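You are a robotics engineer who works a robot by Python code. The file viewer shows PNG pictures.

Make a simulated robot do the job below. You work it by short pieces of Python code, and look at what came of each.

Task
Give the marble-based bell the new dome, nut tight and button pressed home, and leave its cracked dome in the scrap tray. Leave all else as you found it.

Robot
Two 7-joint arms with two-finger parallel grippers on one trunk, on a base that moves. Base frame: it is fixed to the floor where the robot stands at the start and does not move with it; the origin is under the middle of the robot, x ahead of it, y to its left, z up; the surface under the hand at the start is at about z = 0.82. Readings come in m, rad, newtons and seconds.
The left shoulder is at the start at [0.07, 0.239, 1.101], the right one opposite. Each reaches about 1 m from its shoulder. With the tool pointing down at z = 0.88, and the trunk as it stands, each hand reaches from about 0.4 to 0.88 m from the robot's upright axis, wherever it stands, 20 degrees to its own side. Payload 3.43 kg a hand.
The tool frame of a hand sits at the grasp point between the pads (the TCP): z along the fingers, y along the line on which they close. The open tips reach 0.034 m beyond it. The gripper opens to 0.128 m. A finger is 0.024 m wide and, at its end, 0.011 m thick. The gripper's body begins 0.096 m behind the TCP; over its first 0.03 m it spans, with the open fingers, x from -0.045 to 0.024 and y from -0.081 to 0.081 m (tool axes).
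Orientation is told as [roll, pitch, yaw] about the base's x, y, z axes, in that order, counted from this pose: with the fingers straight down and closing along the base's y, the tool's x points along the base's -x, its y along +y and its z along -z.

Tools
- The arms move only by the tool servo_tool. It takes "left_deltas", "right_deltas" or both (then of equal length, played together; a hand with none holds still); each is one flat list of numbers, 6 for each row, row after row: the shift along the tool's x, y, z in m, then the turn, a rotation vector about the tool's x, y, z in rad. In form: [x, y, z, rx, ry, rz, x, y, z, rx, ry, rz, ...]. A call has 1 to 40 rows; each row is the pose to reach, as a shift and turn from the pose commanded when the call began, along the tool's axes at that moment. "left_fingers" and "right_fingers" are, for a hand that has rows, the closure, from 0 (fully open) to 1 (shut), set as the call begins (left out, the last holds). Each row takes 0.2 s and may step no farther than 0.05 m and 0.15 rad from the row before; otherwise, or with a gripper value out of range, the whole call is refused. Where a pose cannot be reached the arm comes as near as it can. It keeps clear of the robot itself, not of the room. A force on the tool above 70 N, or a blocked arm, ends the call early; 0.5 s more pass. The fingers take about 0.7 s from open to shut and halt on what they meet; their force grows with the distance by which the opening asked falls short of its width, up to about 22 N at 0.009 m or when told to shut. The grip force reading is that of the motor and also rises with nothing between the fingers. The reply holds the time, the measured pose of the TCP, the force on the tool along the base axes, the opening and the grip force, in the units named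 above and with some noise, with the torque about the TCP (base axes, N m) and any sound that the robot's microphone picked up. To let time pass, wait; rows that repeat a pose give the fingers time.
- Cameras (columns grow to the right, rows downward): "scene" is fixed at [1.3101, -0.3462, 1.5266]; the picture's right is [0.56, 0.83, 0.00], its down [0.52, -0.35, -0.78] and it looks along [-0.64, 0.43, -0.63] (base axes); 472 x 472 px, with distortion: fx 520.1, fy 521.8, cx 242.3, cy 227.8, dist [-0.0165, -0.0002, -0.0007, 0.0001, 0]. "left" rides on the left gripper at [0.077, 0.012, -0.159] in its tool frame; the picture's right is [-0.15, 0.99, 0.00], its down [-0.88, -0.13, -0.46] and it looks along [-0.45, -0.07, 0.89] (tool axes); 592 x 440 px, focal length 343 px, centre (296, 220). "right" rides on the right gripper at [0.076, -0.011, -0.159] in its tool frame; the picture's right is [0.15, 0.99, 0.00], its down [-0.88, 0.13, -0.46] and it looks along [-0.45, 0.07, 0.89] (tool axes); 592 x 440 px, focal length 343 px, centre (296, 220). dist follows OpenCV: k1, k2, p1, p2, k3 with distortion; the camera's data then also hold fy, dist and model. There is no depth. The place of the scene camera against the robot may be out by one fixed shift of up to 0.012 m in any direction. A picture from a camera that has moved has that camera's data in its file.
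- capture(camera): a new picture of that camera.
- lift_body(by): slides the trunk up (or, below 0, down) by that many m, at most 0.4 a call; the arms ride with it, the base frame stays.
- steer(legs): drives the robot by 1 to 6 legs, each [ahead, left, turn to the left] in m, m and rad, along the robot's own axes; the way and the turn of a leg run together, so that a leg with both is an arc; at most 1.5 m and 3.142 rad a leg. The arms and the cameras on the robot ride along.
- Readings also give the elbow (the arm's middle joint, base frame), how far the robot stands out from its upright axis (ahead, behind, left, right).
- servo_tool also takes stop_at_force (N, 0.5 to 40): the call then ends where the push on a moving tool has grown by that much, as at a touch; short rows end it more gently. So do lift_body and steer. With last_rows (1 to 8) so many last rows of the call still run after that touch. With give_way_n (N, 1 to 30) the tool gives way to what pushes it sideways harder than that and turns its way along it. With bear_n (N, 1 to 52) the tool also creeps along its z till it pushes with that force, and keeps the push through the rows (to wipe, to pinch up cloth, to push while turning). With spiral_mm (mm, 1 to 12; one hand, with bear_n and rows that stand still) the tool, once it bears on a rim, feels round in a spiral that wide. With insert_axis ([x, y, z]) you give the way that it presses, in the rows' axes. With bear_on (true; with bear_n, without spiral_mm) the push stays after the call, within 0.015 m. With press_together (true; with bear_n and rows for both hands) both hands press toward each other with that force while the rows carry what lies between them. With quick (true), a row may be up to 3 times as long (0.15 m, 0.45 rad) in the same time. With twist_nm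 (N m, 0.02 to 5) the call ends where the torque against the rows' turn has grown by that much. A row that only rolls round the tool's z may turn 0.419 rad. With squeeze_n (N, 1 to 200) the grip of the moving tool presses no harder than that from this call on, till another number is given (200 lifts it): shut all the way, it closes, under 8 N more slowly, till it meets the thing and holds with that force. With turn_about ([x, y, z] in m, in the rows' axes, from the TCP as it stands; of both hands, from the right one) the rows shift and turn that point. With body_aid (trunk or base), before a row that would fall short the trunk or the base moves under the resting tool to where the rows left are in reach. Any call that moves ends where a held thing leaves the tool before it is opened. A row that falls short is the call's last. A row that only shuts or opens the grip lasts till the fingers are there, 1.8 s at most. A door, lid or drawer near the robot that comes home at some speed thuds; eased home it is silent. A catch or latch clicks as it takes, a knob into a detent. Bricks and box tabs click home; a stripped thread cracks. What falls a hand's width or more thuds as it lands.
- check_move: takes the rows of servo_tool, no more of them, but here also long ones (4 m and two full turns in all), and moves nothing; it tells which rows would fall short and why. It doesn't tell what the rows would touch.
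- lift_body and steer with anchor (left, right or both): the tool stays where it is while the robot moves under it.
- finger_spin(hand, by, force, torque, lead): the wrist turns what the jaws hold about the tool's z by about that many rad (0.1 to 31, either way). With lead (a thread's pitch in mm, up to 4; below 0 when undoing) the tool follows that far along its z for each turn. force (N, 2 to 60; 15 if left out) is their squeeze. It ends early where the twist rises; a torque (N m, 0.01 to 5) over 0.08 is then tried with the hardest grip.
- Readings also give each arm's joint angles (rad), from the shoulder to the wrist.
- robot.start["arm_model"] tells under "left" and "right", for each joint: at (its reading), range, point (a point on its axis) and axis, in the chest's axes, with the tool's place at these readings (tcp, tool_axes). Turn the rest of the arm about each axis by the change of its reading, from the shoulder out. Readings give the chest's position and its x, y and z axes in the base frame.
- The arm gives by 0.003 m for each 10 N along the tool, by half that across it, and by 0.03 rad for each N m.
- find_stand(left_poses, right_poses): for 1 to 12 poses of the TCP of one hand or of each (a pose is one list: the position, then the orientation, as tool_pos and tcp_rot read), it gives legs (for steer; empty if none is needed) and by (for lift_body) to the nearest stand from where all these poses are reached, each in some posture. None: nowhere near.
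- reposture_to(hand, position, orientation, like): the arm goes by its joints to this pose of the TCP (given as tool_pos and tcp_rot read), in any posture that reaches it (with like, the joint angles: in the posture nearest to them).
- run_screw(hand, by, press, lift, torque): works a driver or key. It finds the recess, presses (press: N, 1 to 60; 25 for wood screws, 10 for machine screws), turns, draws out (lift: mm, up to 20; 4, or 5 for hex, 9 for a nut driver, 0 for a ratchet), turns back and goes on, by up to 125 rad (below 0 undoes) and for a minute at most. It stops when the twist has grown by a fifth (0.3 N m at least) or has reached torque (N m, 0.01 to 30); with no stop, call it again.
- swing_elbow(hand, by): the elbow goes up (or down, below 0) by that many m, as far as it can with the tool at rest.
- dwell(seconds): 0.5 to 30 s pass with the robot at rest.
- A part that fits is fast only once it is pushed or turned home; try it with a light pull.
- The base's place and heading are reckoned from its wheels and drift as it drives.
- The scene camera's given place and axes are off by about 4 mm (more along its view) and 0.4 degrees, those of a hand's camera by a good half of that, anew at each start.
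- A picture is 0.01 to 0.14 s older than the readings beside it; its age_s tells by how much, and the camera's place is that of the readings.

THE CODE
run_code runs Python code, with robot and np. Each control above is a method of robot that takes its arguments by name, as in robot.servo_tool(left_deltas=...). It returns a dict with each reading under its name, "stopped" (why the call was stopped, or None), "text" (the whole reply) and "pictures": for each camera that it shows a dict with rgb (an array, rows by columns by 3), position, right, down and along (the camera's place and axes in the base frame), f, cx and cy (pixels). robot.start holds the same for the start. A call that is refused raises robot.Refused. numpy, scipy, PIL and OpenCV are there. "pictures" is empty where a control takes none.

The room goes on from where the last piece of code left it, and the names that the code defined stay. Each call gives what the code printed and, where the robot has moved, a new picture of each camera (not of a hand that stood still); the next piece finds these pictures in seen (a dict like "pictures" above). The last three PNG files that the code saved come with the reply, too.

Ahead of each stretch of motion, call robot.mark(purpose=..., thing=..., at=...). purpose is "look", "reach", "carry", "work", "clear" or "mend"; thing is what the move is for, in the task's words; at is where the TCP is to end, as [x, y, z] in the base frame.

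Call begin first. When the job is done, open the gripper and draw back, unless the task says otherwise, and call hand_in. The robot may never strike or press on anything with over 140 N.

Request:
begin()

```text
The code runs in /workdir/runs/start0.
t: 0.0
left_tool_pos: [0.535, 0.3945, 1.1571]
left_tcp_rot: [0.0, 0.001, -0.001]
left_wrist_force: [0.4, -0.5, -0.4]
left_wrist_torque: [-0.05, 0.03, 0.03]
left_finger_gap: 0.1281
left_finger_force: 0.1
left_joint angles: [-0.387, 2.374, 0.565, 1.669, 2.297, -1.529, 0.469]
left_elbow: [0.218, 0.5251, 1.3876]
right_tool_pos: [0.5966, -0.081, 1.1578]
right_tcp_rot: [0.0, 0.001, -0.001]
right_wrist_force: [0.8, -0.5, -0.8]
right_wrist_torque: [0.0, 0.03, 0.0]
right_finger_gap: 0.1282
right_finger_force: 0.1
right_joint angles: [1.897, 0.342, -1.258, 1.45, -1.292, 2.011, -1.92]
right_elbow: [0.4579, -0.3545, 1.2427]
trunk travel left (down, up): [-0.581, 0.359]
robot x, y, heading: [-0.0016, 0.0002, 0.003]
stands out: [0.648, 0.299, 0.613, 0.434]
chest position: [0.0038, 0.0021, 1.1011]
chest axes: [[1.0, 0.0, -0.0039], [0.0, 1.0, -0.001], [0.0039, 0.001, 1.0]]
at 0 s; pictures: scene, right, left
```

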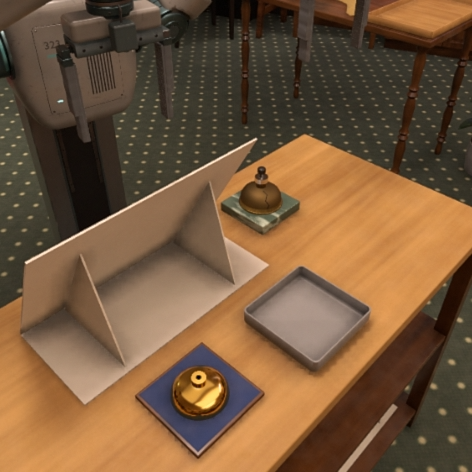

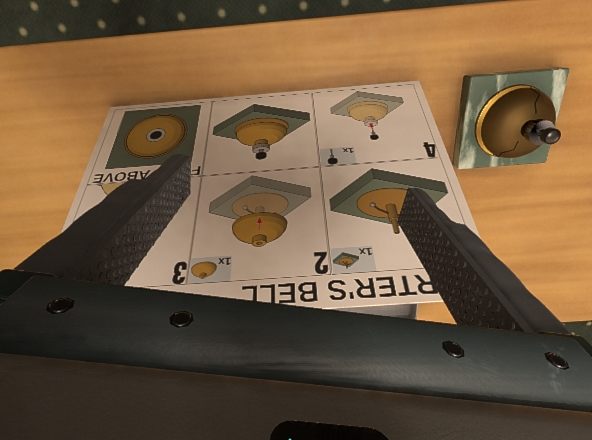

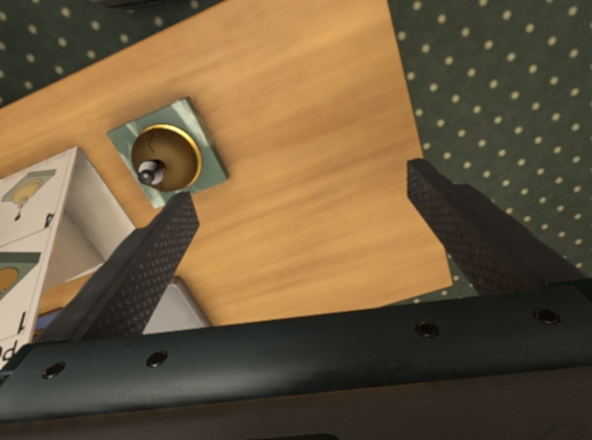

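```python
from PIL import Image
import cv2
print(robot.start.keys())
for k,v in robot.start['pictures'].items():
    print(k,{a:(b if a!='rgb' else b.shape) for a,b in v.items()})
P=robot.start['pictures']
def save(a,name,box=None,s=3,rot=False):
    im=Image.fromarray(a)
    if box: im=im.crop(box)
    im=im.resize((int(im.width*s),int(im.height*s)),Image.LANCZOS)
    if rot: im=im.rotate(180)
    im.save(name)
save(P['right']['rgb'],'a.png',(50,60,500,330),3.5,True)
save(P['scene']['rgb'],'b.png',(120,120,400,470),4)
save(P['left']['rgb'],'c.png',(0,60,300,370),4,True)
print(robot.start['arm_model'])
```

```text
dict_keys(['stopped', 'text', 't', 'left_tool_pos', 'left_tcp_rot', 'left_wrist_force', 'left_wrist_torque', 'left_finger_gap', 'left_finger_force', 'left_joint angles', 'left_elbow', 'right_tool_pos', 'right_tcp_rot', 'right_wrist_force', 'right_wrist_torque', 'right_finger_gap', 'right_finger_force', 'right_joint angles', 'right_elbow', 'trunk travel left (down, up)', 'robot x, y, heading', 'stands out', 'chest position', 'chest axes', 'pictures', 'arm_model'])
scene {'position': array([ 1.3101, -0.3462,  1.5266]), 'right': array([0.558 , 0.8298, 0.    ]), 'down': array([ 0.5239, -0.3523, -0.7755]), 'along': array([-0.6435,  0.4327, -0.6313]), 'f': 520.1, 'cx': 242.3, 'cy': 227.8, 'fy': 521.8, 'dist': array([-0.0165, -0.0002, -0.0007,  0.0001,  0.    ]), 'model': 'radial', 'age_s': 0.029, 'rgb': (472, 472, 3)}
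right {'position': array([ 0.5212, -0.0926,  1.3162]), 'right': array([-1.447e-01,  9.895e-01, -3.000e-04]), 'down': array([0.881 , 0.129 , 0.4551]), 'along': array([ 0.4503,  0.0656, -0.8904]), 'f': 343.0, 'cx': 296.0, 'cy': 220.0, 'age_s': 0.041, 'rgb': (440, 592, 3)}
left {'position': array([0.4569, 0.4057, 1.3164]), 'right': array([ 0.1461,  0.9892, -0.0013]), 'down': array([ 0.8808, -0.1295,  0.4553]), 'along': array([ 0.4503, -0.0676, -0.8903]), 'f': 343.0, 'cx': 296.0, 'cy': 220.0, 'age_s': 0.033, 'rgb': (440, 592, 3)}
{'left': {'at': [-0.38764, 2.37382, 0.56618, 1.66853, 2.2972, -1.52821, 0.46932], 'range': [[-1.15192, 2.96706], [-0.40143, 2.56563], [-2.56563, 2.56563], [0.03491, 2.51327], [-2.86234, 2.86234], [-2.00713, 2.00713], [-3.00197, 3.00197]], 'point': [[0.0657, 0.1621, 0.0008], [0.0657, 0.2383, 0.0009], [0.1003, 0.3275, 0.0867], [0.2112, 0.5229, 0.2879], [0.3188, 0.4956, 0.3058], [0.5229, 0.3922, 0.2976], [0.5233, 0.3922, 0.2426]], 'axis': [[0.0, -1.0, -0.001], [0.9273, 0.0004, -0.3743], [-0.2693, -0.6938, -0.6679], [0.278, 0.608, -0.7437], [-0.8914, 0.4518, 0.0361], [-0.4523, -0.8919, -0.0051], [-0.0081, -0.0016, 1.0]], 'slides': [False, False, False, False, False, False, False], 'tcp': [0.5248, 0.3925, 0.0616], 'tool_axes': [[-1.0, 0.0, -0.0081], [0.0, 1.0, 0.0016], [0.0081, 0.0016, -1.0]]}, 'right': {'at': [1.89665, 0.34208, -1.25786, 1.45002, -1.29172, 2.01044, -1.92039], 'range': [[-1.15192, 2.96706], [-0.40143, 2.56563], [-2.56563, 2.56563], [0.03491, 2.51327], [-2.86234, 2.86234], [-2.00713, 2.00713], [-3.00197, 3.00197]], 'point': [[0.0657, -0.1644, 0.0004], [0.0657, -0.2406, 0.0004], [0.1802, -0.2837, 0.0395], [0.4541, -0.3552, 0.1438], [0.5154, -0.2782, 0.1984], [0.5859, -0.0839, 0.2967], [0.5863, -0.0838, 0.2417]], 'axis': [[0.0, -1.0, -0.001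], [0.3238, 0.001, -0.9461], [0.8913, -0.3358, 0.3047], [-0.4059, -0.291, 0.8664], [0.3082, 0.8489, 0.4295], [-0.9389, 0.344, -0.0063], [0.0074, 0.0019, -1.0]], 'slides': [False, False, False, False, False, False, False], 'tcp': [0.5877, -0.0834, 0.0607], 'tool_axes': [[-1.0, 0.0016, -0.0074], [0.0016, 1.0, 0.0019], [0.0074, 0.0019, -1.0]]}}
at 0 s; pictures: a.png, b.png, c.png
```

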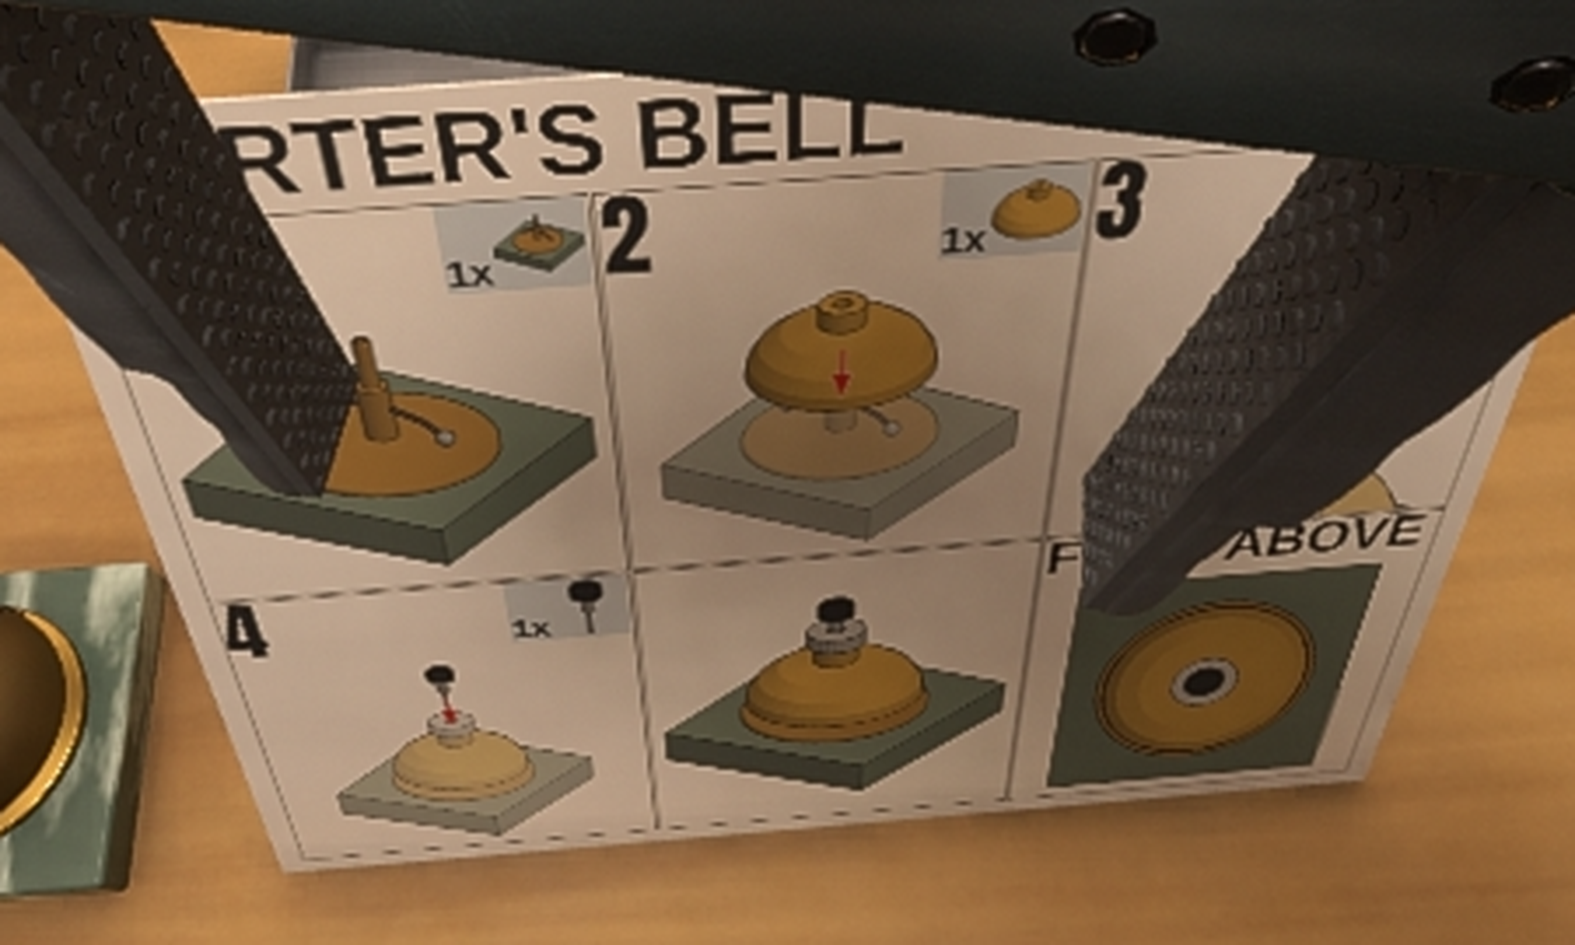

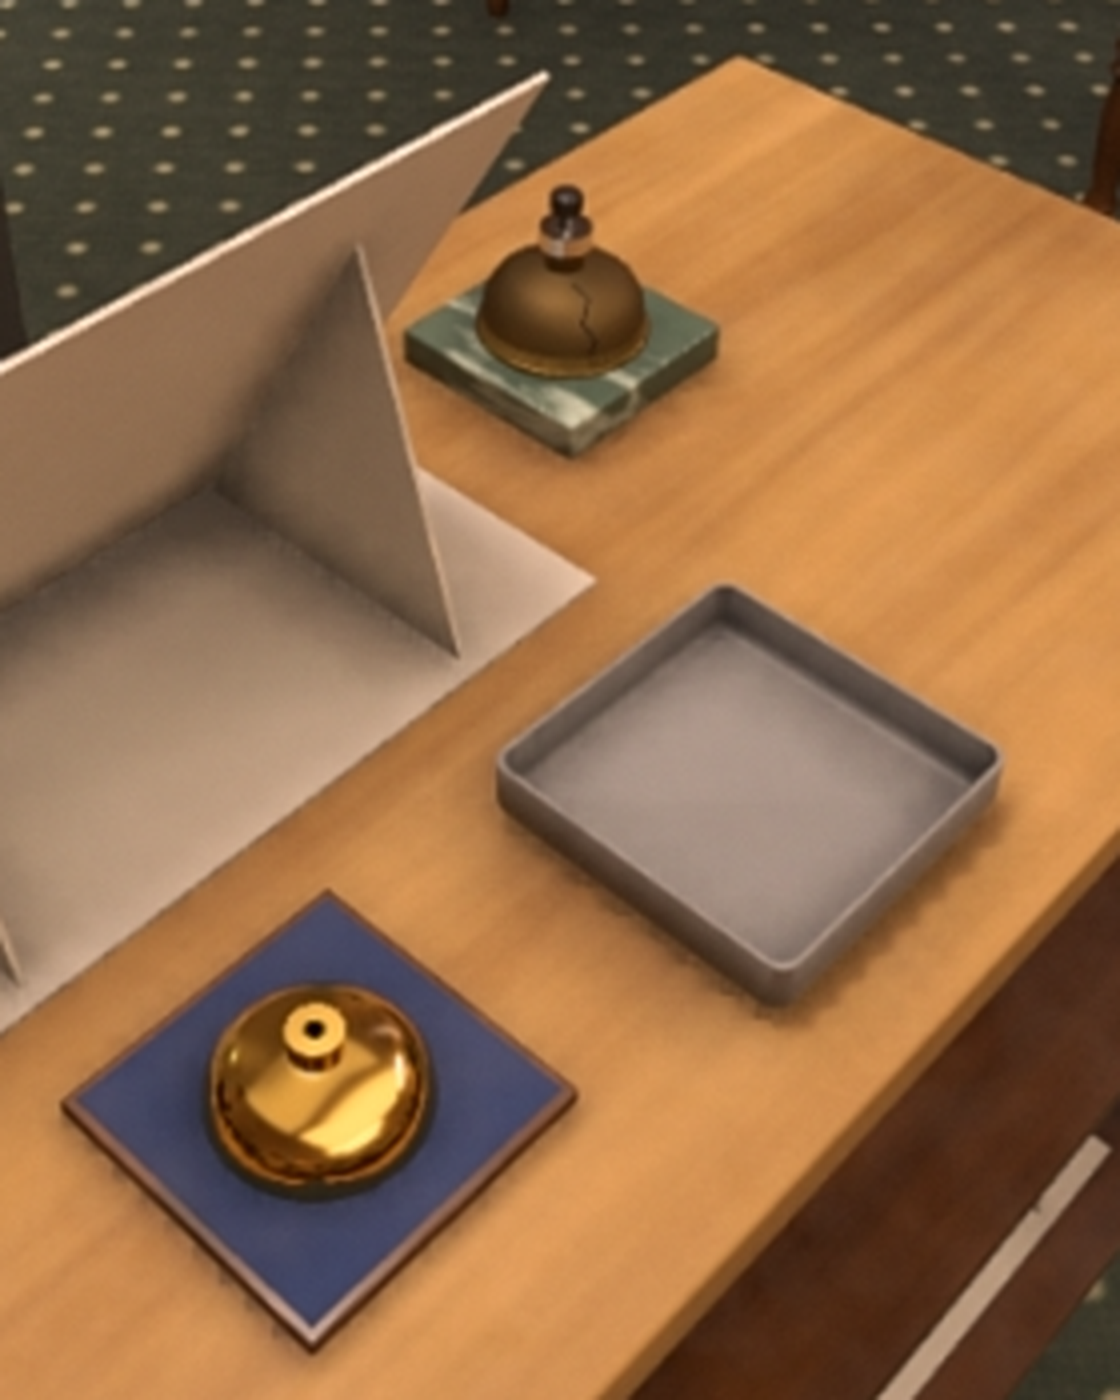

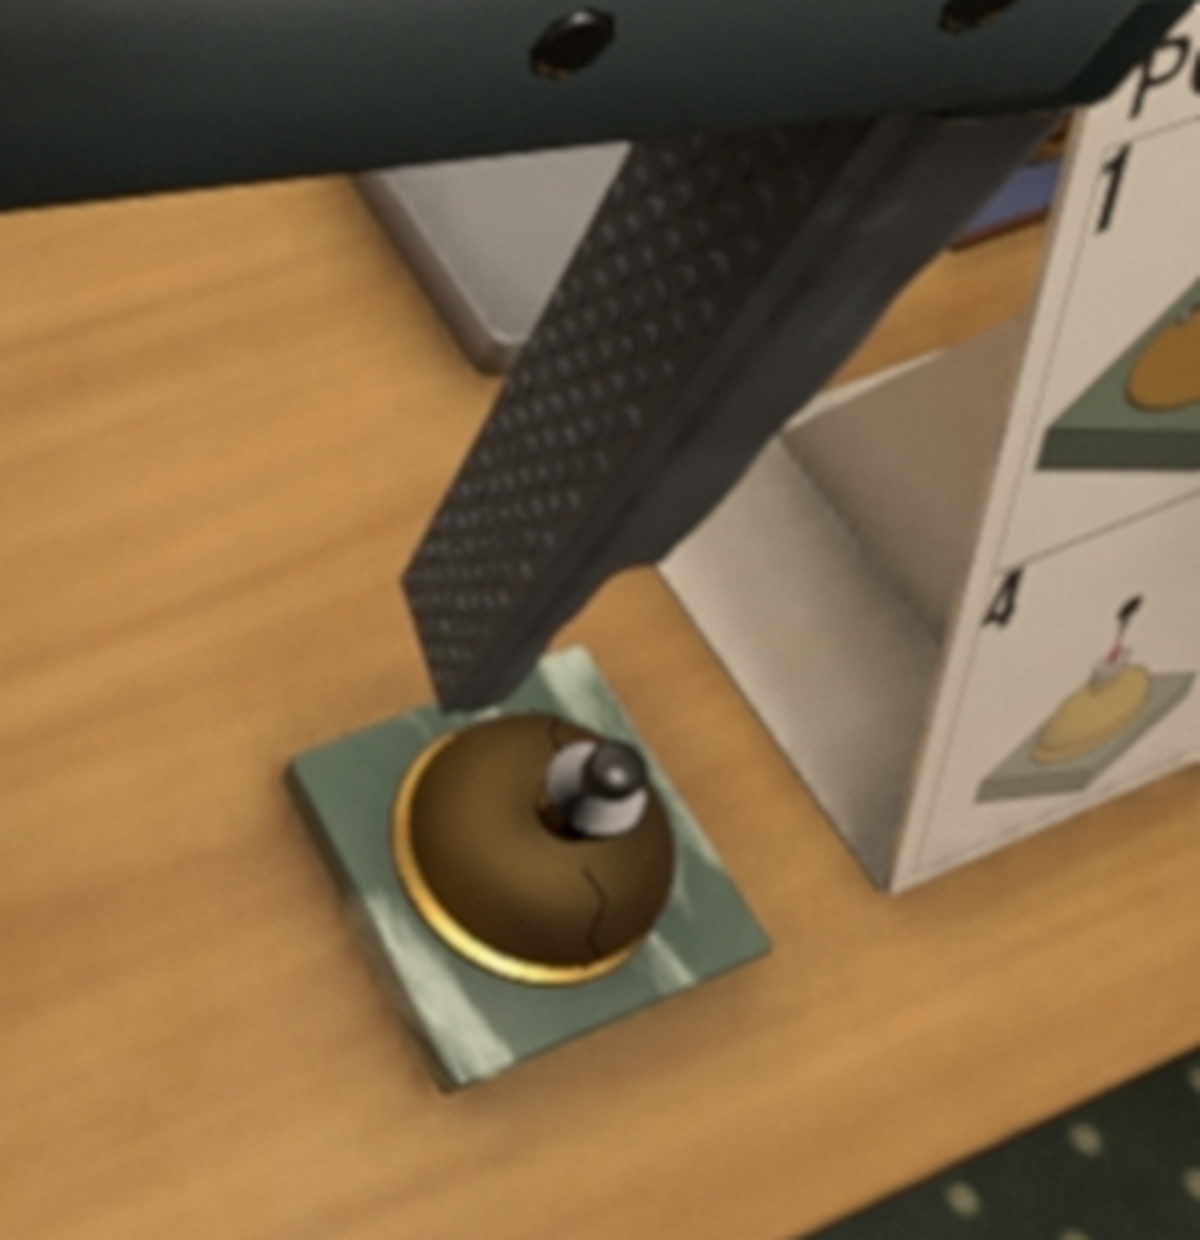

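```python
def grab(cam,n=8):
    acc=None
    for i in range(n):
        r=robot.capture(camera=cam); p=r['pictures'][cam]
        acc=p['rgb'].astype(float) if acc is None else acc+p['rgb']
    p=dict(p); p['rgb']=(acc/n).round().astype(np.uint8)
    return p
S0=grab('scene');R0=grab('right');L0=grab('left')
r=robot.capture(camera='scene'); print(r['text'])
from PIL import ImageDraw
def zoom(p,name,box,s=8,pts=None,grid=10,gamma=1.0):
    a=p['rgb']
    if gamma!=1: a=(255*(a/255.)**gamma).astype(np.uint8)
    im=Image.fromarray(a).crop(box); im=im.resize((im.width*s,im.height*s),Image.BICUBIC)
    d=ImageDraw.Draw(im)
    if grid:
        for x in range((box[0]//grid+1)*grid,box[2],grid):
            X=(x-box[0]+0.5)*s; d.line([(X,0),(X,8)],fill=(0,255,255)); d.text((X-8,10),str(x),fill=(0,255,255))
        for y in range((box[1]//grid+1)*grid,box[3],grid):
            Y=(y-box[1]+0.5)*s; d.line([(0,Y),(8,Y)],fill=(0,255,255)); d.text((10,Y-5),str(y),fill=(0,255,255))
    if pts is not None:
        for u,v in pts:
            X=(u-box[0]+0.5)*s;Y=(v-box[1]+0.5)*s
            d.ellipse([X-1,Y-1,X+1,Y+1],fill=(255,0,255))
    im.save(name); return im
zoom(S0,'a.png',(210,155,310,245),11)
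zoom(R0,'b.png',(445,55,585,185),8)
zoom(L0,'c.png',(98,85,238,215),8)
```

```text
taken
at 0 s; pictures: a.png, b.png, c.png
```

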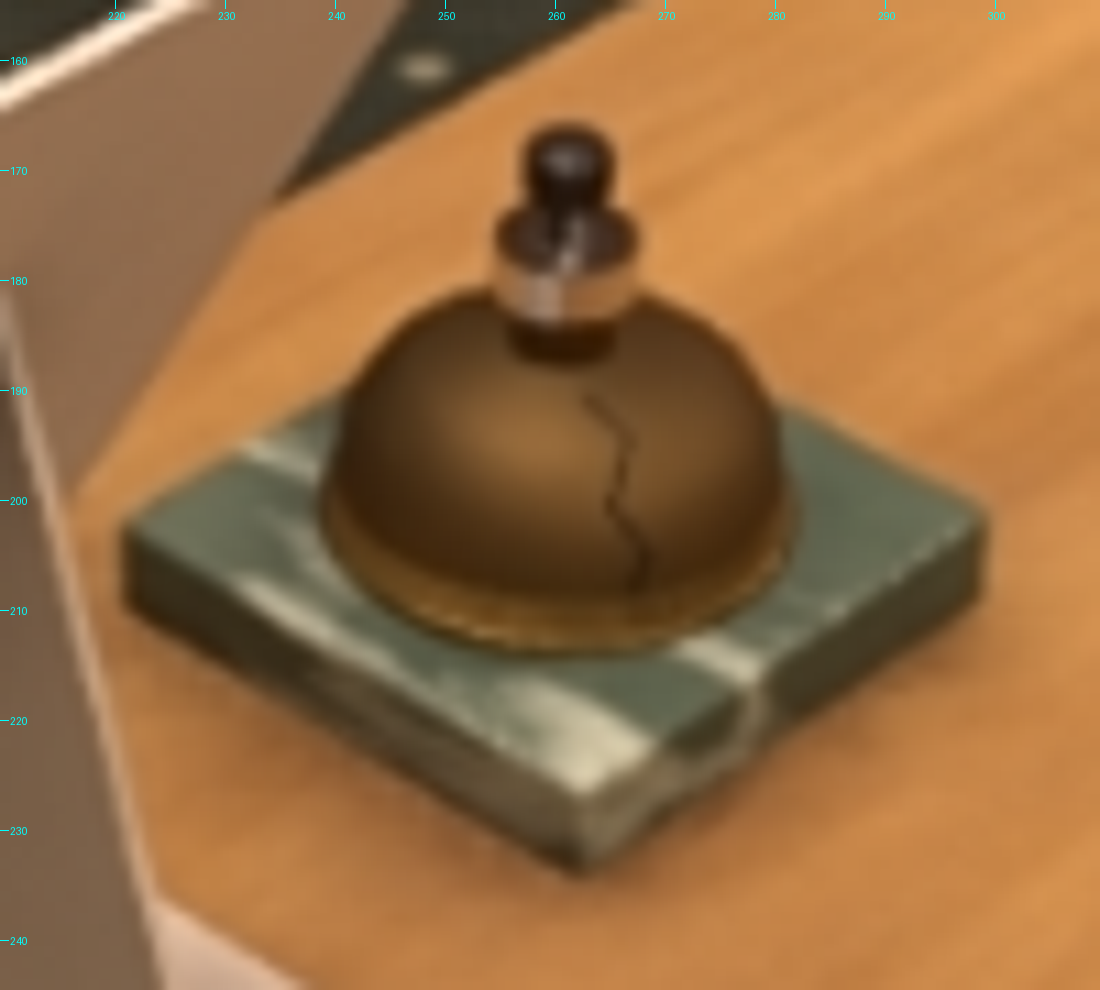

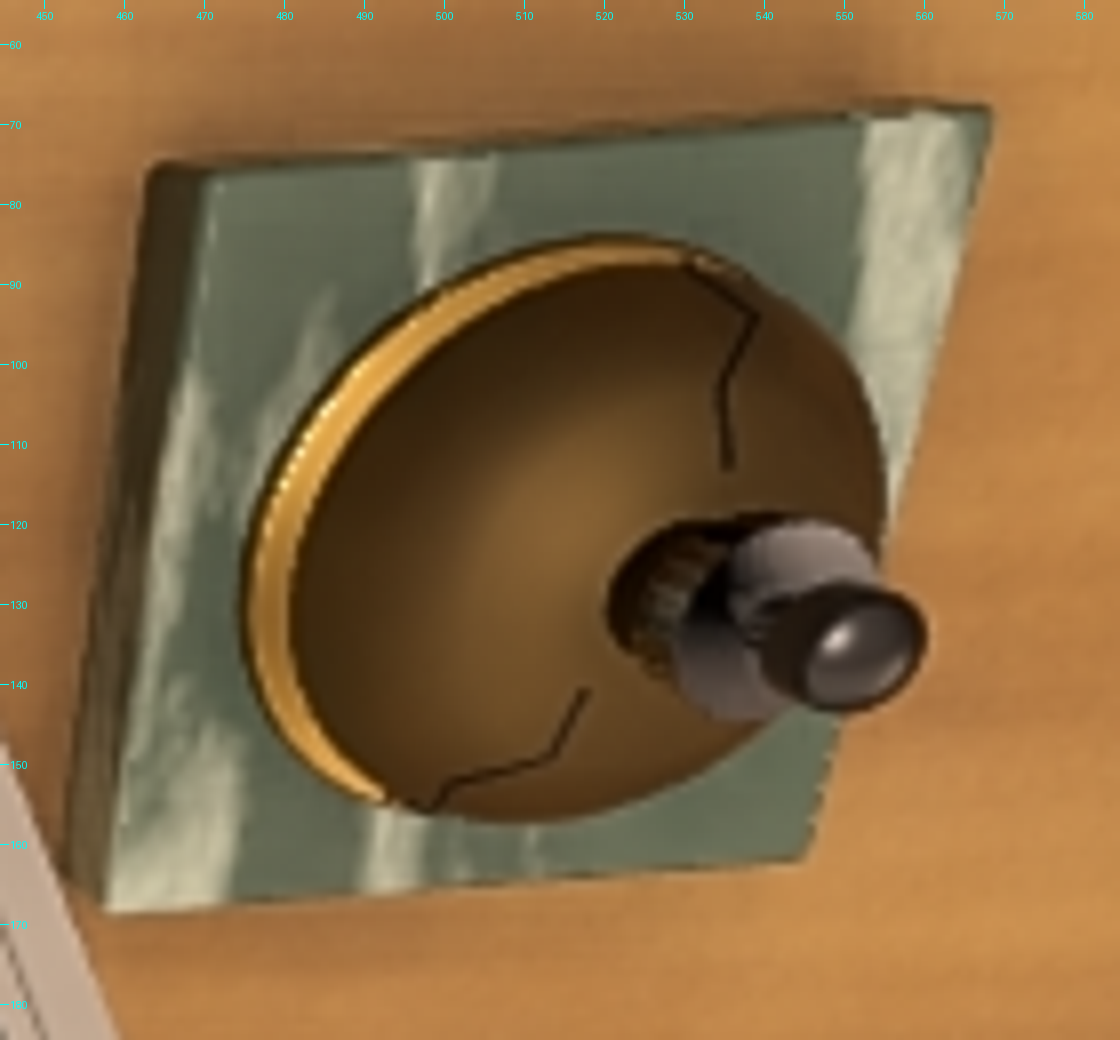

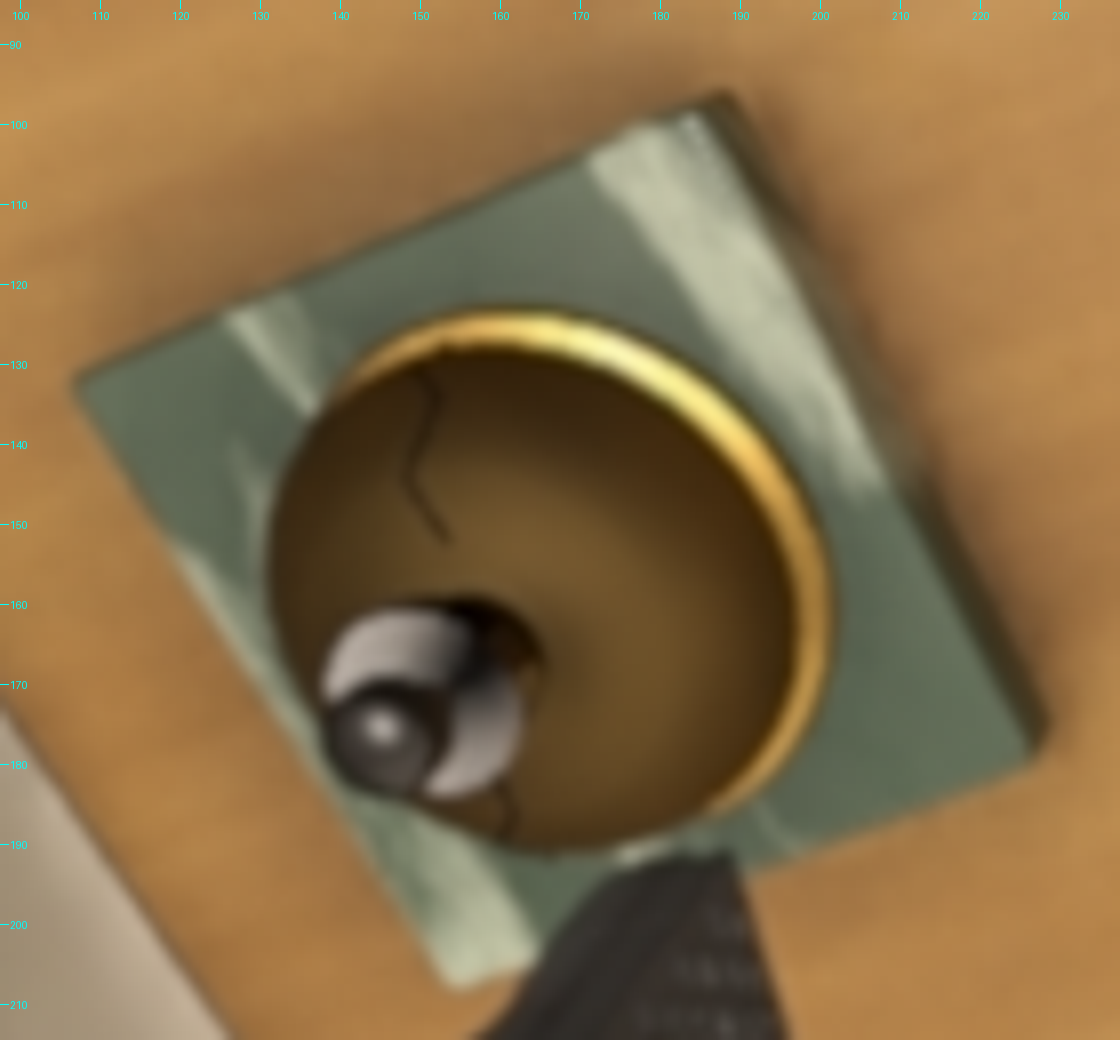

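```python
from scipy.spatial.transform import Rotation as Rot
from scipy.optimize import least_squares
np.set_printoptions(precision=4,suppress=True,linewidth=150)
def camR(p):
    M=np.array([p['right'],p['down'],p['along']]).T
    U,_,Vt=np.linalg.svd(M); return U@Vt
def ray(p,u,v):
    fy=p.get('fy',p['f'])
    if 'dist' in p:
        K=np.array([[p['f'],0,p['cx']],[0,fy,p['cy']],[0,0,1]])
        x,y=cv2.undistortPoints(np.array([[[u,v]]],float),K,np.array(p['dist']))[0,0]
    else: x,y=(u-p['cx'])/p['f'],(v-p['cy'])/fy
    d=camR(p)@np.array([x,y,1]); return np.array(p['position']),d/np.linalg.norm(d)
def proj(p,X):
    X=np.atleast_2d(X); c=(X-p['position'])@camR(p); x=c[:,0]/c[:,2];y=c[:,1]/c[:,2]
    if 'dist' in p:
        k1,k2,p1,p2,k3=p['dist'];r2=x*x+y*y;g=1+k1*r2+k2*r2**2+k3*r2**3
        x,y=x*g+2*p1*x*y+p2*(r2+2*x*x),y*g+p1*(r2+2*y*y)+2*p2*x*y
    return np.c_[x*p['f']+p['cx'],y*p.get('fy',p['f'])+p['cy']]
def onz(p,u,v,z):
    o,d=ray(p,u,v); return o+d*(z-o[2])/d[2]
def tri(*obs):
    A=np.zeros((3,3));b=np.zeros(3)
    for p,u,v in obs:
        o,d=ray(p,u,v);M=np.eye(3)-np.outer(d,d);A+=M;b+=M@o
    X=np.linalg.solve(A,b)
    return X,[ (proj(p,X)[0]-[u,v]).round(1) for p,u,v in obs]
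def px(box,s,X,Y): return (box[0]+X/s-0.5,box[1]+Y/s-0.5)
s=lambda X,Y:(S0,*px((210,155),11,X,Y)); rr=lambda X,Y:(R0,*px((445,55),8,X,Y)); l=lambda X,Y:(L0,*px((98,85),8,X,Y))
for n,o in dict(c_nr=[rr(205,178),l(72,385),s(122,525)],c_fr=[rr(103,915),l(455,995),s(585,795)],c_fl=[rr(805,860),l(1035,760),s(988,515)],c_nl=[rr(995,107),l(697,108)],btn=[rr(863,650),l(378,745),s(569,155)],nut=[rr(785,620),l(424,703),s(567,240)]).items():
    print(n,tri(*o[:2]),tri(*o))
print(tri(rr(148,168),s(124,605)))
zoom(S0,'a.png',(130,335,275,465),8)
zoom(S0,'b.png',(235,255,380,380),8)
for n,(u,v) in dict(stand_fl=(268.5,264.5),stand_fr=(85,403),stand_nr=(20,334),tablecorner=(304,134)).items(): print(n,onz(S0,u,v,.82))
print(tri((S0,256.5,138.5),(R0,481,240)) )
```

```text
c_nr (array([0.5251, 0.1323, 0.8434]), [array([-0.,  0.]), array([-0., -0.])]) (array([0.5233, 0.1306, 0.8478]), [array([ 0.9, -1.5]), array([-3.3, -0.5]), array([1.9, 1. ])])
c_fr (array([0.6451, 0.1595, 0.8444]), [array([-0. ,  0.3]), array([-0.1, -0.2])]) (array([0.6427, 0.1579, 0.848 ]), [array([ 0.5, -0.7]), array([-2.5, -0.5]), array([1.8, 0.6])])
c_fl (array([0.6164, 0.2796, 0.8435]), [array([ 0.1, -0.5]), array([0.1, 0.5])]) (array([0.6142, 0.2775, 0.847 ]), [array([ 1. , -1.4]), array([-2.1,  0.1]), array([1.6, 0.4])])
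c_nl (array([0.4972, 0.2516, 0.8435]), [array([ 0., -0.]), array([0., 0.])]) (array([0.4972, 0.2516, 0.8435]), [array([ 0., -0.]), array([0., 0.])])
btn (array([0.57  , 0.206 , 0.9293]), [array([-0. ,  0.2]), array([-0.1, -0.2])]) (array([0.5682, 0.2044, 0.9326]), [array([ 1.4, -0.9]), array([-3. , -0.5]), array([1.5, 0.8])])
nut (array([0.5697, 0.2063, 0.9115]), [array([-0. ,  0.2]), array([-0.1, -0.2])]) (array([0.5681, 0.2046, 0.914 ]), [array([ 0.6, -0.9]), array([-2.6, -0.5]), array([1.6, 0.5])])
(array([0.5249, 0.1257, 0.8344]), [array([-0.8, -0.3]), array([ 0.4, -0.3])])
stand_fl [0.7141 0.1171 0.82  ]
stand_fr [ 0.8065 -0.2972  0.82  ]
stand_nr [ 0.6161 -0.3422  0.82  ]
tablecorner [0.3455 0.5079 0.82  ]
(array([0.6542, 0.1087, 1.0614]), [array([-7.7,  7.4]), array([20.9, 11.1])])
at 0 s; pictures: a.png, b.png
```

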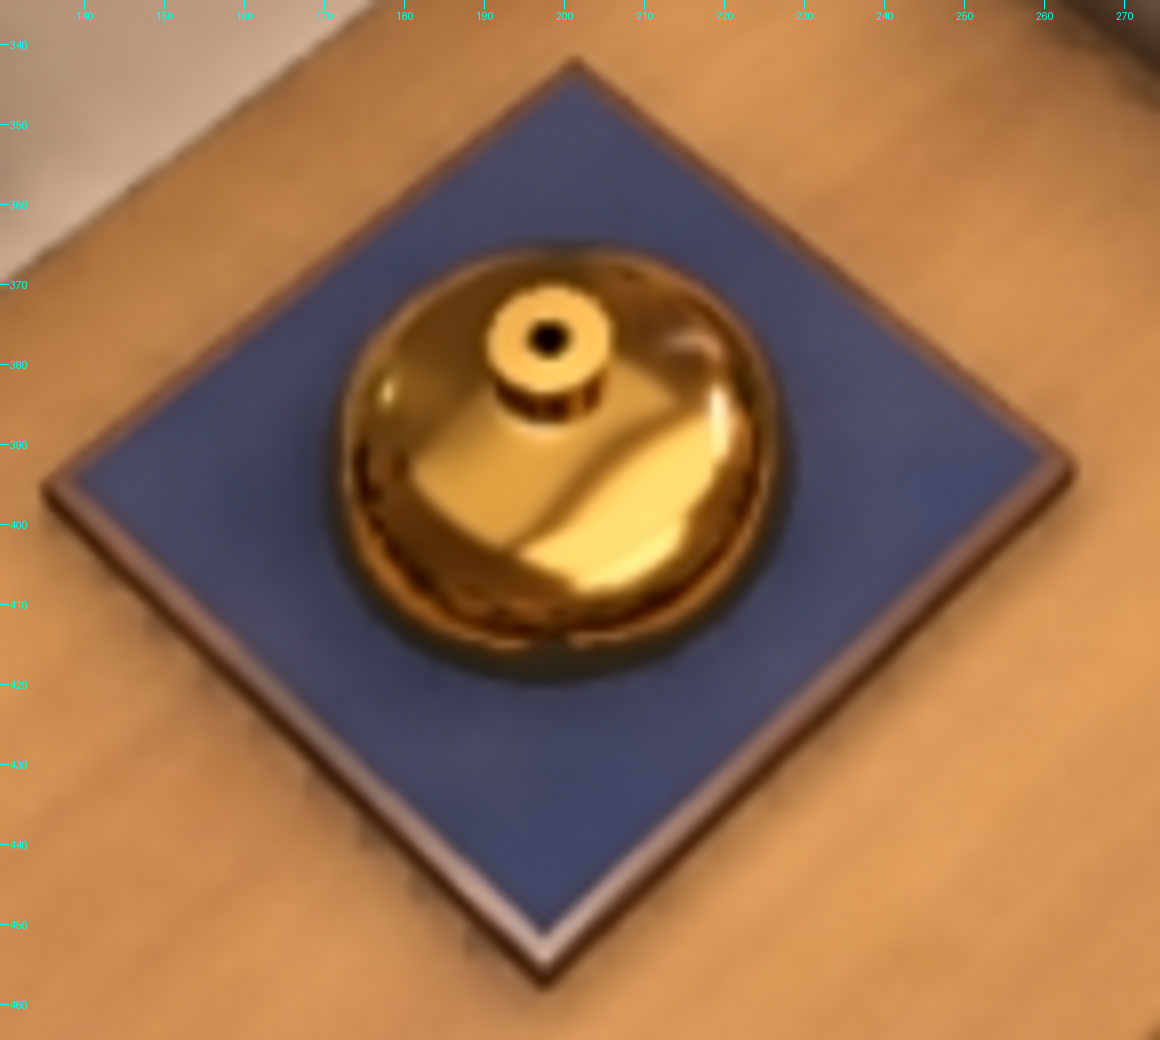

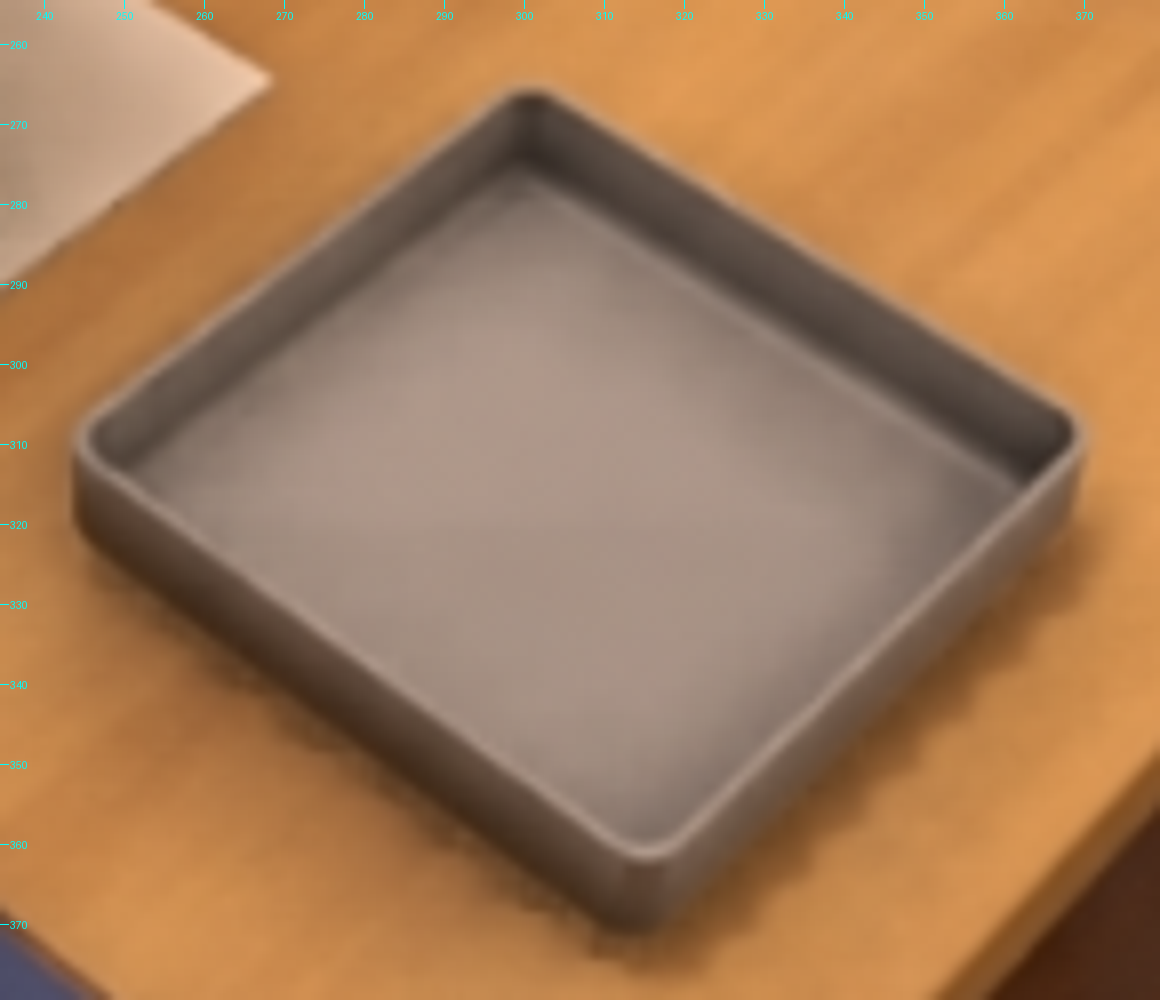

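```python
zoom(S0,'a.png',(50,0,380,160),4,grid=20)
zoom(L0,'b.png',(0,130,240,350),5,grid=20)
zoom(R0,'c.png',(330,60,560,340),4,grid=20)
for h in ['left','right']:
    T=np.array(robot.start[h+'_tool_pos'])
    for sy in (-1,1):
        X=[T+[sx*.012,sy*.064,-.034] for sx in(-1,1)]
        print(h,sy,proj(S0,X).ravel(),proj(L0 if h=='left' else R0,X).ravel())
```

```text
left -1 [302.5801  60.7579 310.1733  64.5809] [189.1104 186.7617 199.9382 221.7108]
left 1 [349.2183  48.027  357.0761  51.4801] [403.4794 156.637  403.6762 194.5901]
right -1 [ 89.5044 138.4328  95.2739 144.9445] [189.5461 152.8411 189.3497 191.34  ]
right 1 [163.0876 116.8843 169.8404 122.5834] [405.9951 183.2425 394.9576 218.7186]
at 0 s; pictures: a.png, b.png, c.png
```

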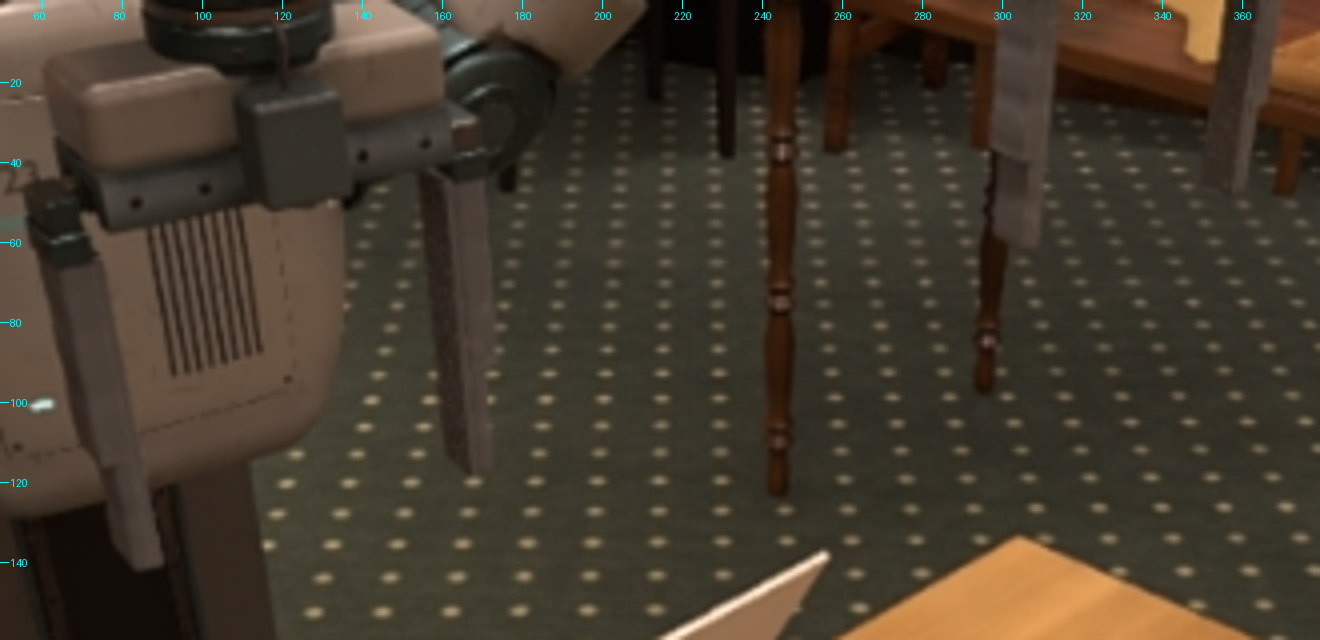

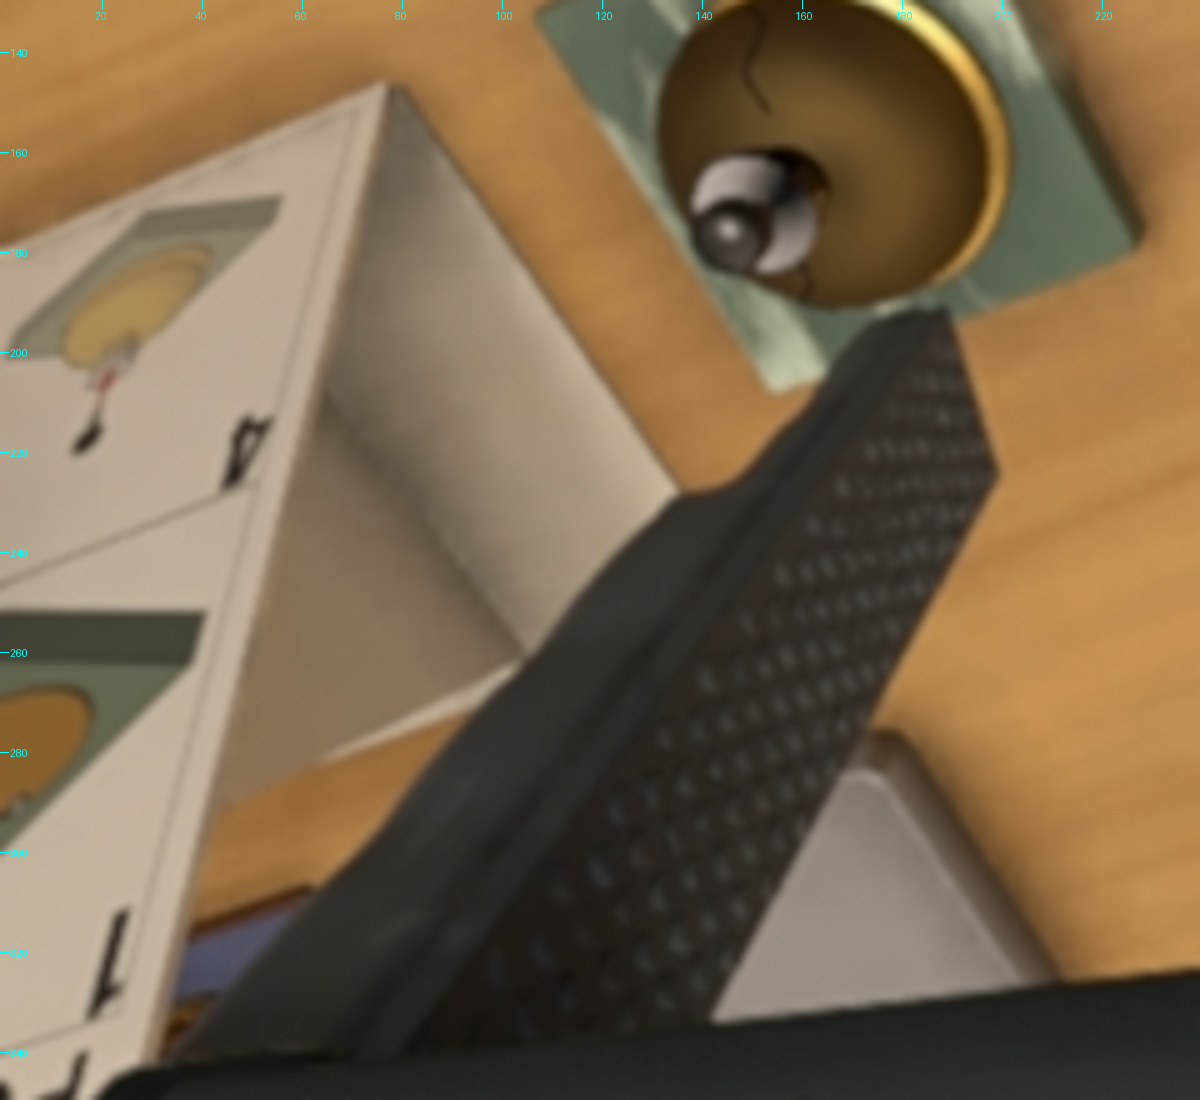

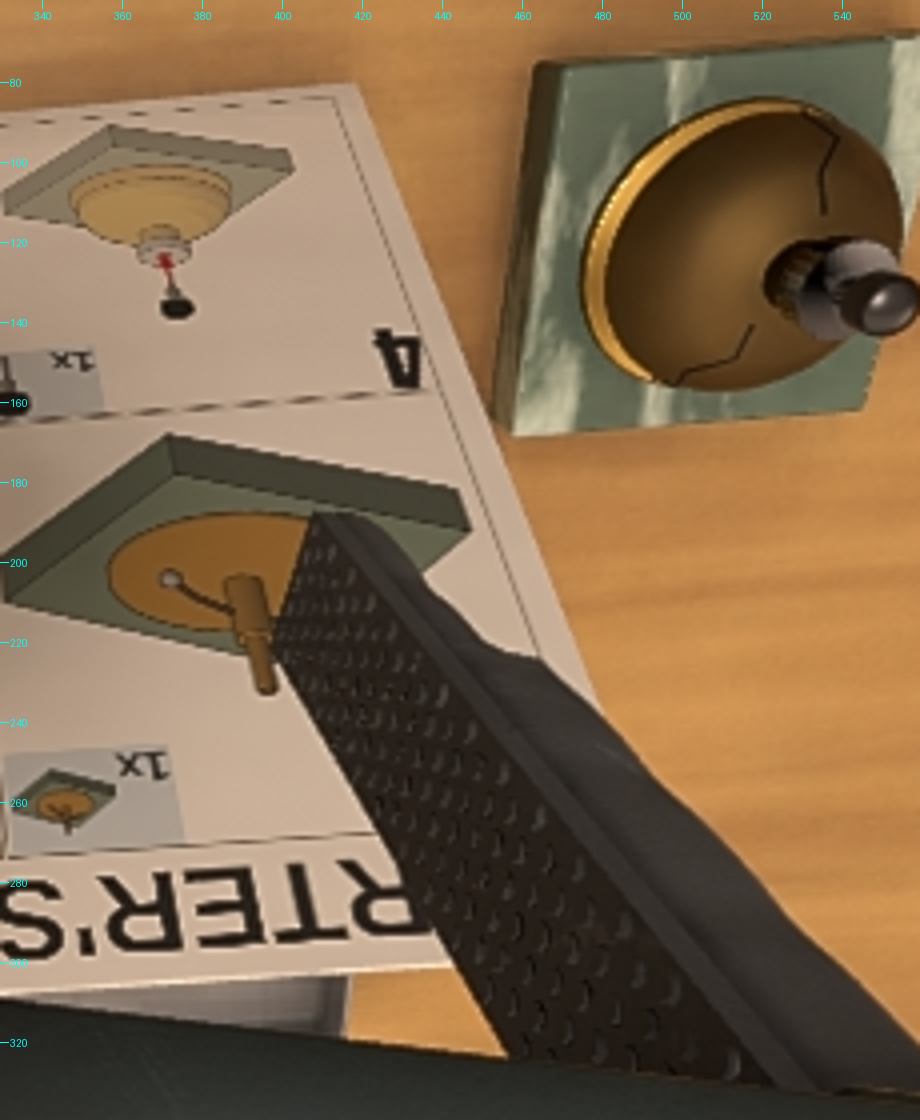

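```python
TL=np.array(robot.start['left_tool_pos']);TR=np.array(robot.start['right_tool_pos'])
pts=[([0.5251,0.1323,0.8434],s(122,525)[1:]),([0.6451,0.1595,0.8440],s(585,795)[1:]),([0.6164,0.2796,0.8435],s(990,515)[1:]),([0.57,0.206,0.9293],s(569,155)[1:]),([0.5697,0.2063,0.9115],s(567,240)[1:]),
 (TR+[.0105,-.064,-.034],(90,140.8)),(TR+[.0105,.064,-.034],(166.5,118.3)),(TL+[.0105,-.064,-.034],(309.3,60.5)),(TL+[.0105,.064,-.034],(356.5,48))]
def adj(p,x):
    q=dict(p);Rm=Rot.from_rotvec(x[3:]).as_matrix()
    q['position']=np.array(p['position'])+x[:3]
    for k in('right','down','along'): q[k]=Rm@np.array(p[k])
    return q
f=lambda x:np.r_[np.concatenate([proj(adj(S0,x),X)[0]-uv for X,uv in pts])/.6,x[:3]/.008,x[3:]/.006]
xs=least_squares(f,np.zeros(6)); print(xs.x,xs.fun.round(1)); XS=xs.x
S=adj(S0,XS)
print('stand near left',tri((R0,418.5,80.5),(L0,77,146)))
print('base bottom', tri(rr(148,163),(S,*s(124,605)[1:])))
print('tray corner',tri((L0,176,276),(S,301,265.5)))
print('mat corner',tri((L0,61,307),(S,201.2,341.8)))
for n,(u,v) in dict(stand_fl=(268.5,264.5),stand_fr=(85,403),stand_nr=(20,334),tablecorner=(304,133)).items(): print(n,onz(S,u,v,.822))
for z in (1.0,1.03,1.06,1.08): print(z,onz(S,256.5,138,z),onz(S,25,260,z))
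for uv in [(301,264),(371.5,308),(315,363),(242,309)]: print('tray',onz(S,*uv,.847))
for uv in [(201.2,341.8),(264,392.5),(197.3,455.5),(134.5,395.5)]: print('mat',onz(S,*uv,.827))
print('ring',onz(S,199.7,392.5,.828),'hole',[onz(S,198.1,376.8,z) for z in(.86,.87,.875,.88)])
print(robot.find_stand(left_poses=[[.57,.206,.93,0,0,0],[.83,.08,.87,0,0,0]],right_poses=[[.88,-.17,.88,0,0,0],[.57,.206,.93,0,0,0]])['text'])
for uv in [(388,0),(452,286),(225,0),(0,108),(370,307)]: print('table',onz(L0,*uv,.822))
```

```text
[-0.0073  0.0062 -0.0045  0.0038 -0.0102  0.0011] [ 0.2  0.4  0.5  0.8  0.7 -0.1  0.5 -0.3  0.4 -1.4  0.2 -0.6 -0.7  0.2 -1.   0.8 -0.6  0.3 -0.9  0.8 -0.6  0.6 -1.7  0.2]
stand near left (array([0.5395, 0.0738, 0.828 ]), [array([ 0., -0.]), array([0., 0.])])
base bottom (array([0.5245, 0.132 , 0.8236]), [array([0.3, 0.1]), array([-0.2,  0.1])])
tray corner (array([0.774 , 0.1539, 0.8419]), [array([0.9, 0.4]), array([-0.9, -0.1])])
mat corner (array([ 0.8177, -0.0869,  0.8283]), [array([-1.2, -0.3]), array([1.1, 0.3])])
stand_fl [0.7224 0.1183 0.822 ]
stand_fr [ 0.8144 -0.2897  0.822 ]
stand_nr [ 0.629  -0.3341  0.822 ]
tablecorner [0.3578 0.5035 0.822 ]
1.0 [0.5621 0.1966 1.    ] [ 0.6667 -0.2909  1.    ]
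1.03 [0.6046 0.1657 1.03  ] [ 0.7032 -0.2937  1.03  ]
1.06 [0.6472 0.1349 1.06  ] [ 0.7398 -0.2965  1.06  ]
1.08 [0.6756 0.1143 1.08  ] [ 0.7641 -0.2984  1.08  ]
tray [0.7758 0.154  0.847 ]
tray [0.9289 0.1867 0.847 ]
tray [0.9622 0.0319 0.847 ]
tray [ 0.8074 -0.0011  0.847 ]
mat [ 0.8152 -0.0877  0.827 ]
mat [ 0.9506 -0.0566  0.827 ]
mat [ 0.9801 -0.1907  0.827 ]
mat [ 0.8468 -0.2229  0.827 ]
ring [ 0.8972 -0.1384  0.828 ] hole [array([ 0.8916, -0.1363,  0.86  ]), array([ 0.8978, -0.1394,  0.87  ]), array([ 0.9009, -0.1409,  0.875 ]), array([ 0.904 , -0.1424,  0.88  ])]
legs: [[0.15, -0.075, 0.0]]
by: 0.0
table [0.4253 0.5231 0.822 ]
table [0.8793 0.6257 0.822 ]
table [0.3963 0.3265 0.822 ]
table [ 0.4743 -0.013   0.822 ]
table [0.9067 0.4777 0.822 ]
at 0 s; pictures: scene
```

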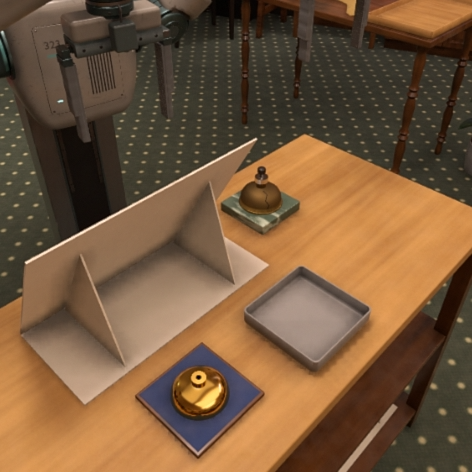

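```python
zoom(L0,'a.png',(0,0,280,120),5,grid=20,gamma=.5)
zoom(R0,'b.png',(0,0,592,70),3,grid=20,gamma=.5)
zoom(S0,'c.png',(0,0,472,472),3,grid=20,gamma=.6)
for z in (0,.05,.15,.25,.35): print(z,onz(L0,105,6,z),onz(L0,170,1,z))
```

```text
0 [ 0.2543 -0.1974  0.    ] [ 0.272   0.0173 -0.    ]
0.05 [ 0.262  -0.1745  0.05  ] [0.2791 0.032  0.05  ]
0.15 [ 0.2774 -0.1287  0.15  ] [0.2931 0.0615 0.15  ]
0.25 [ 0.2928 -0.0829  0.25  ] [0.3071 0.091  0.25  ]
0.35 [ 0.3082 -0.037   0.35  ] [0.3212 0.1205 0.35  ]
at 0 s; pictures: a.png, b.png, c.png
```

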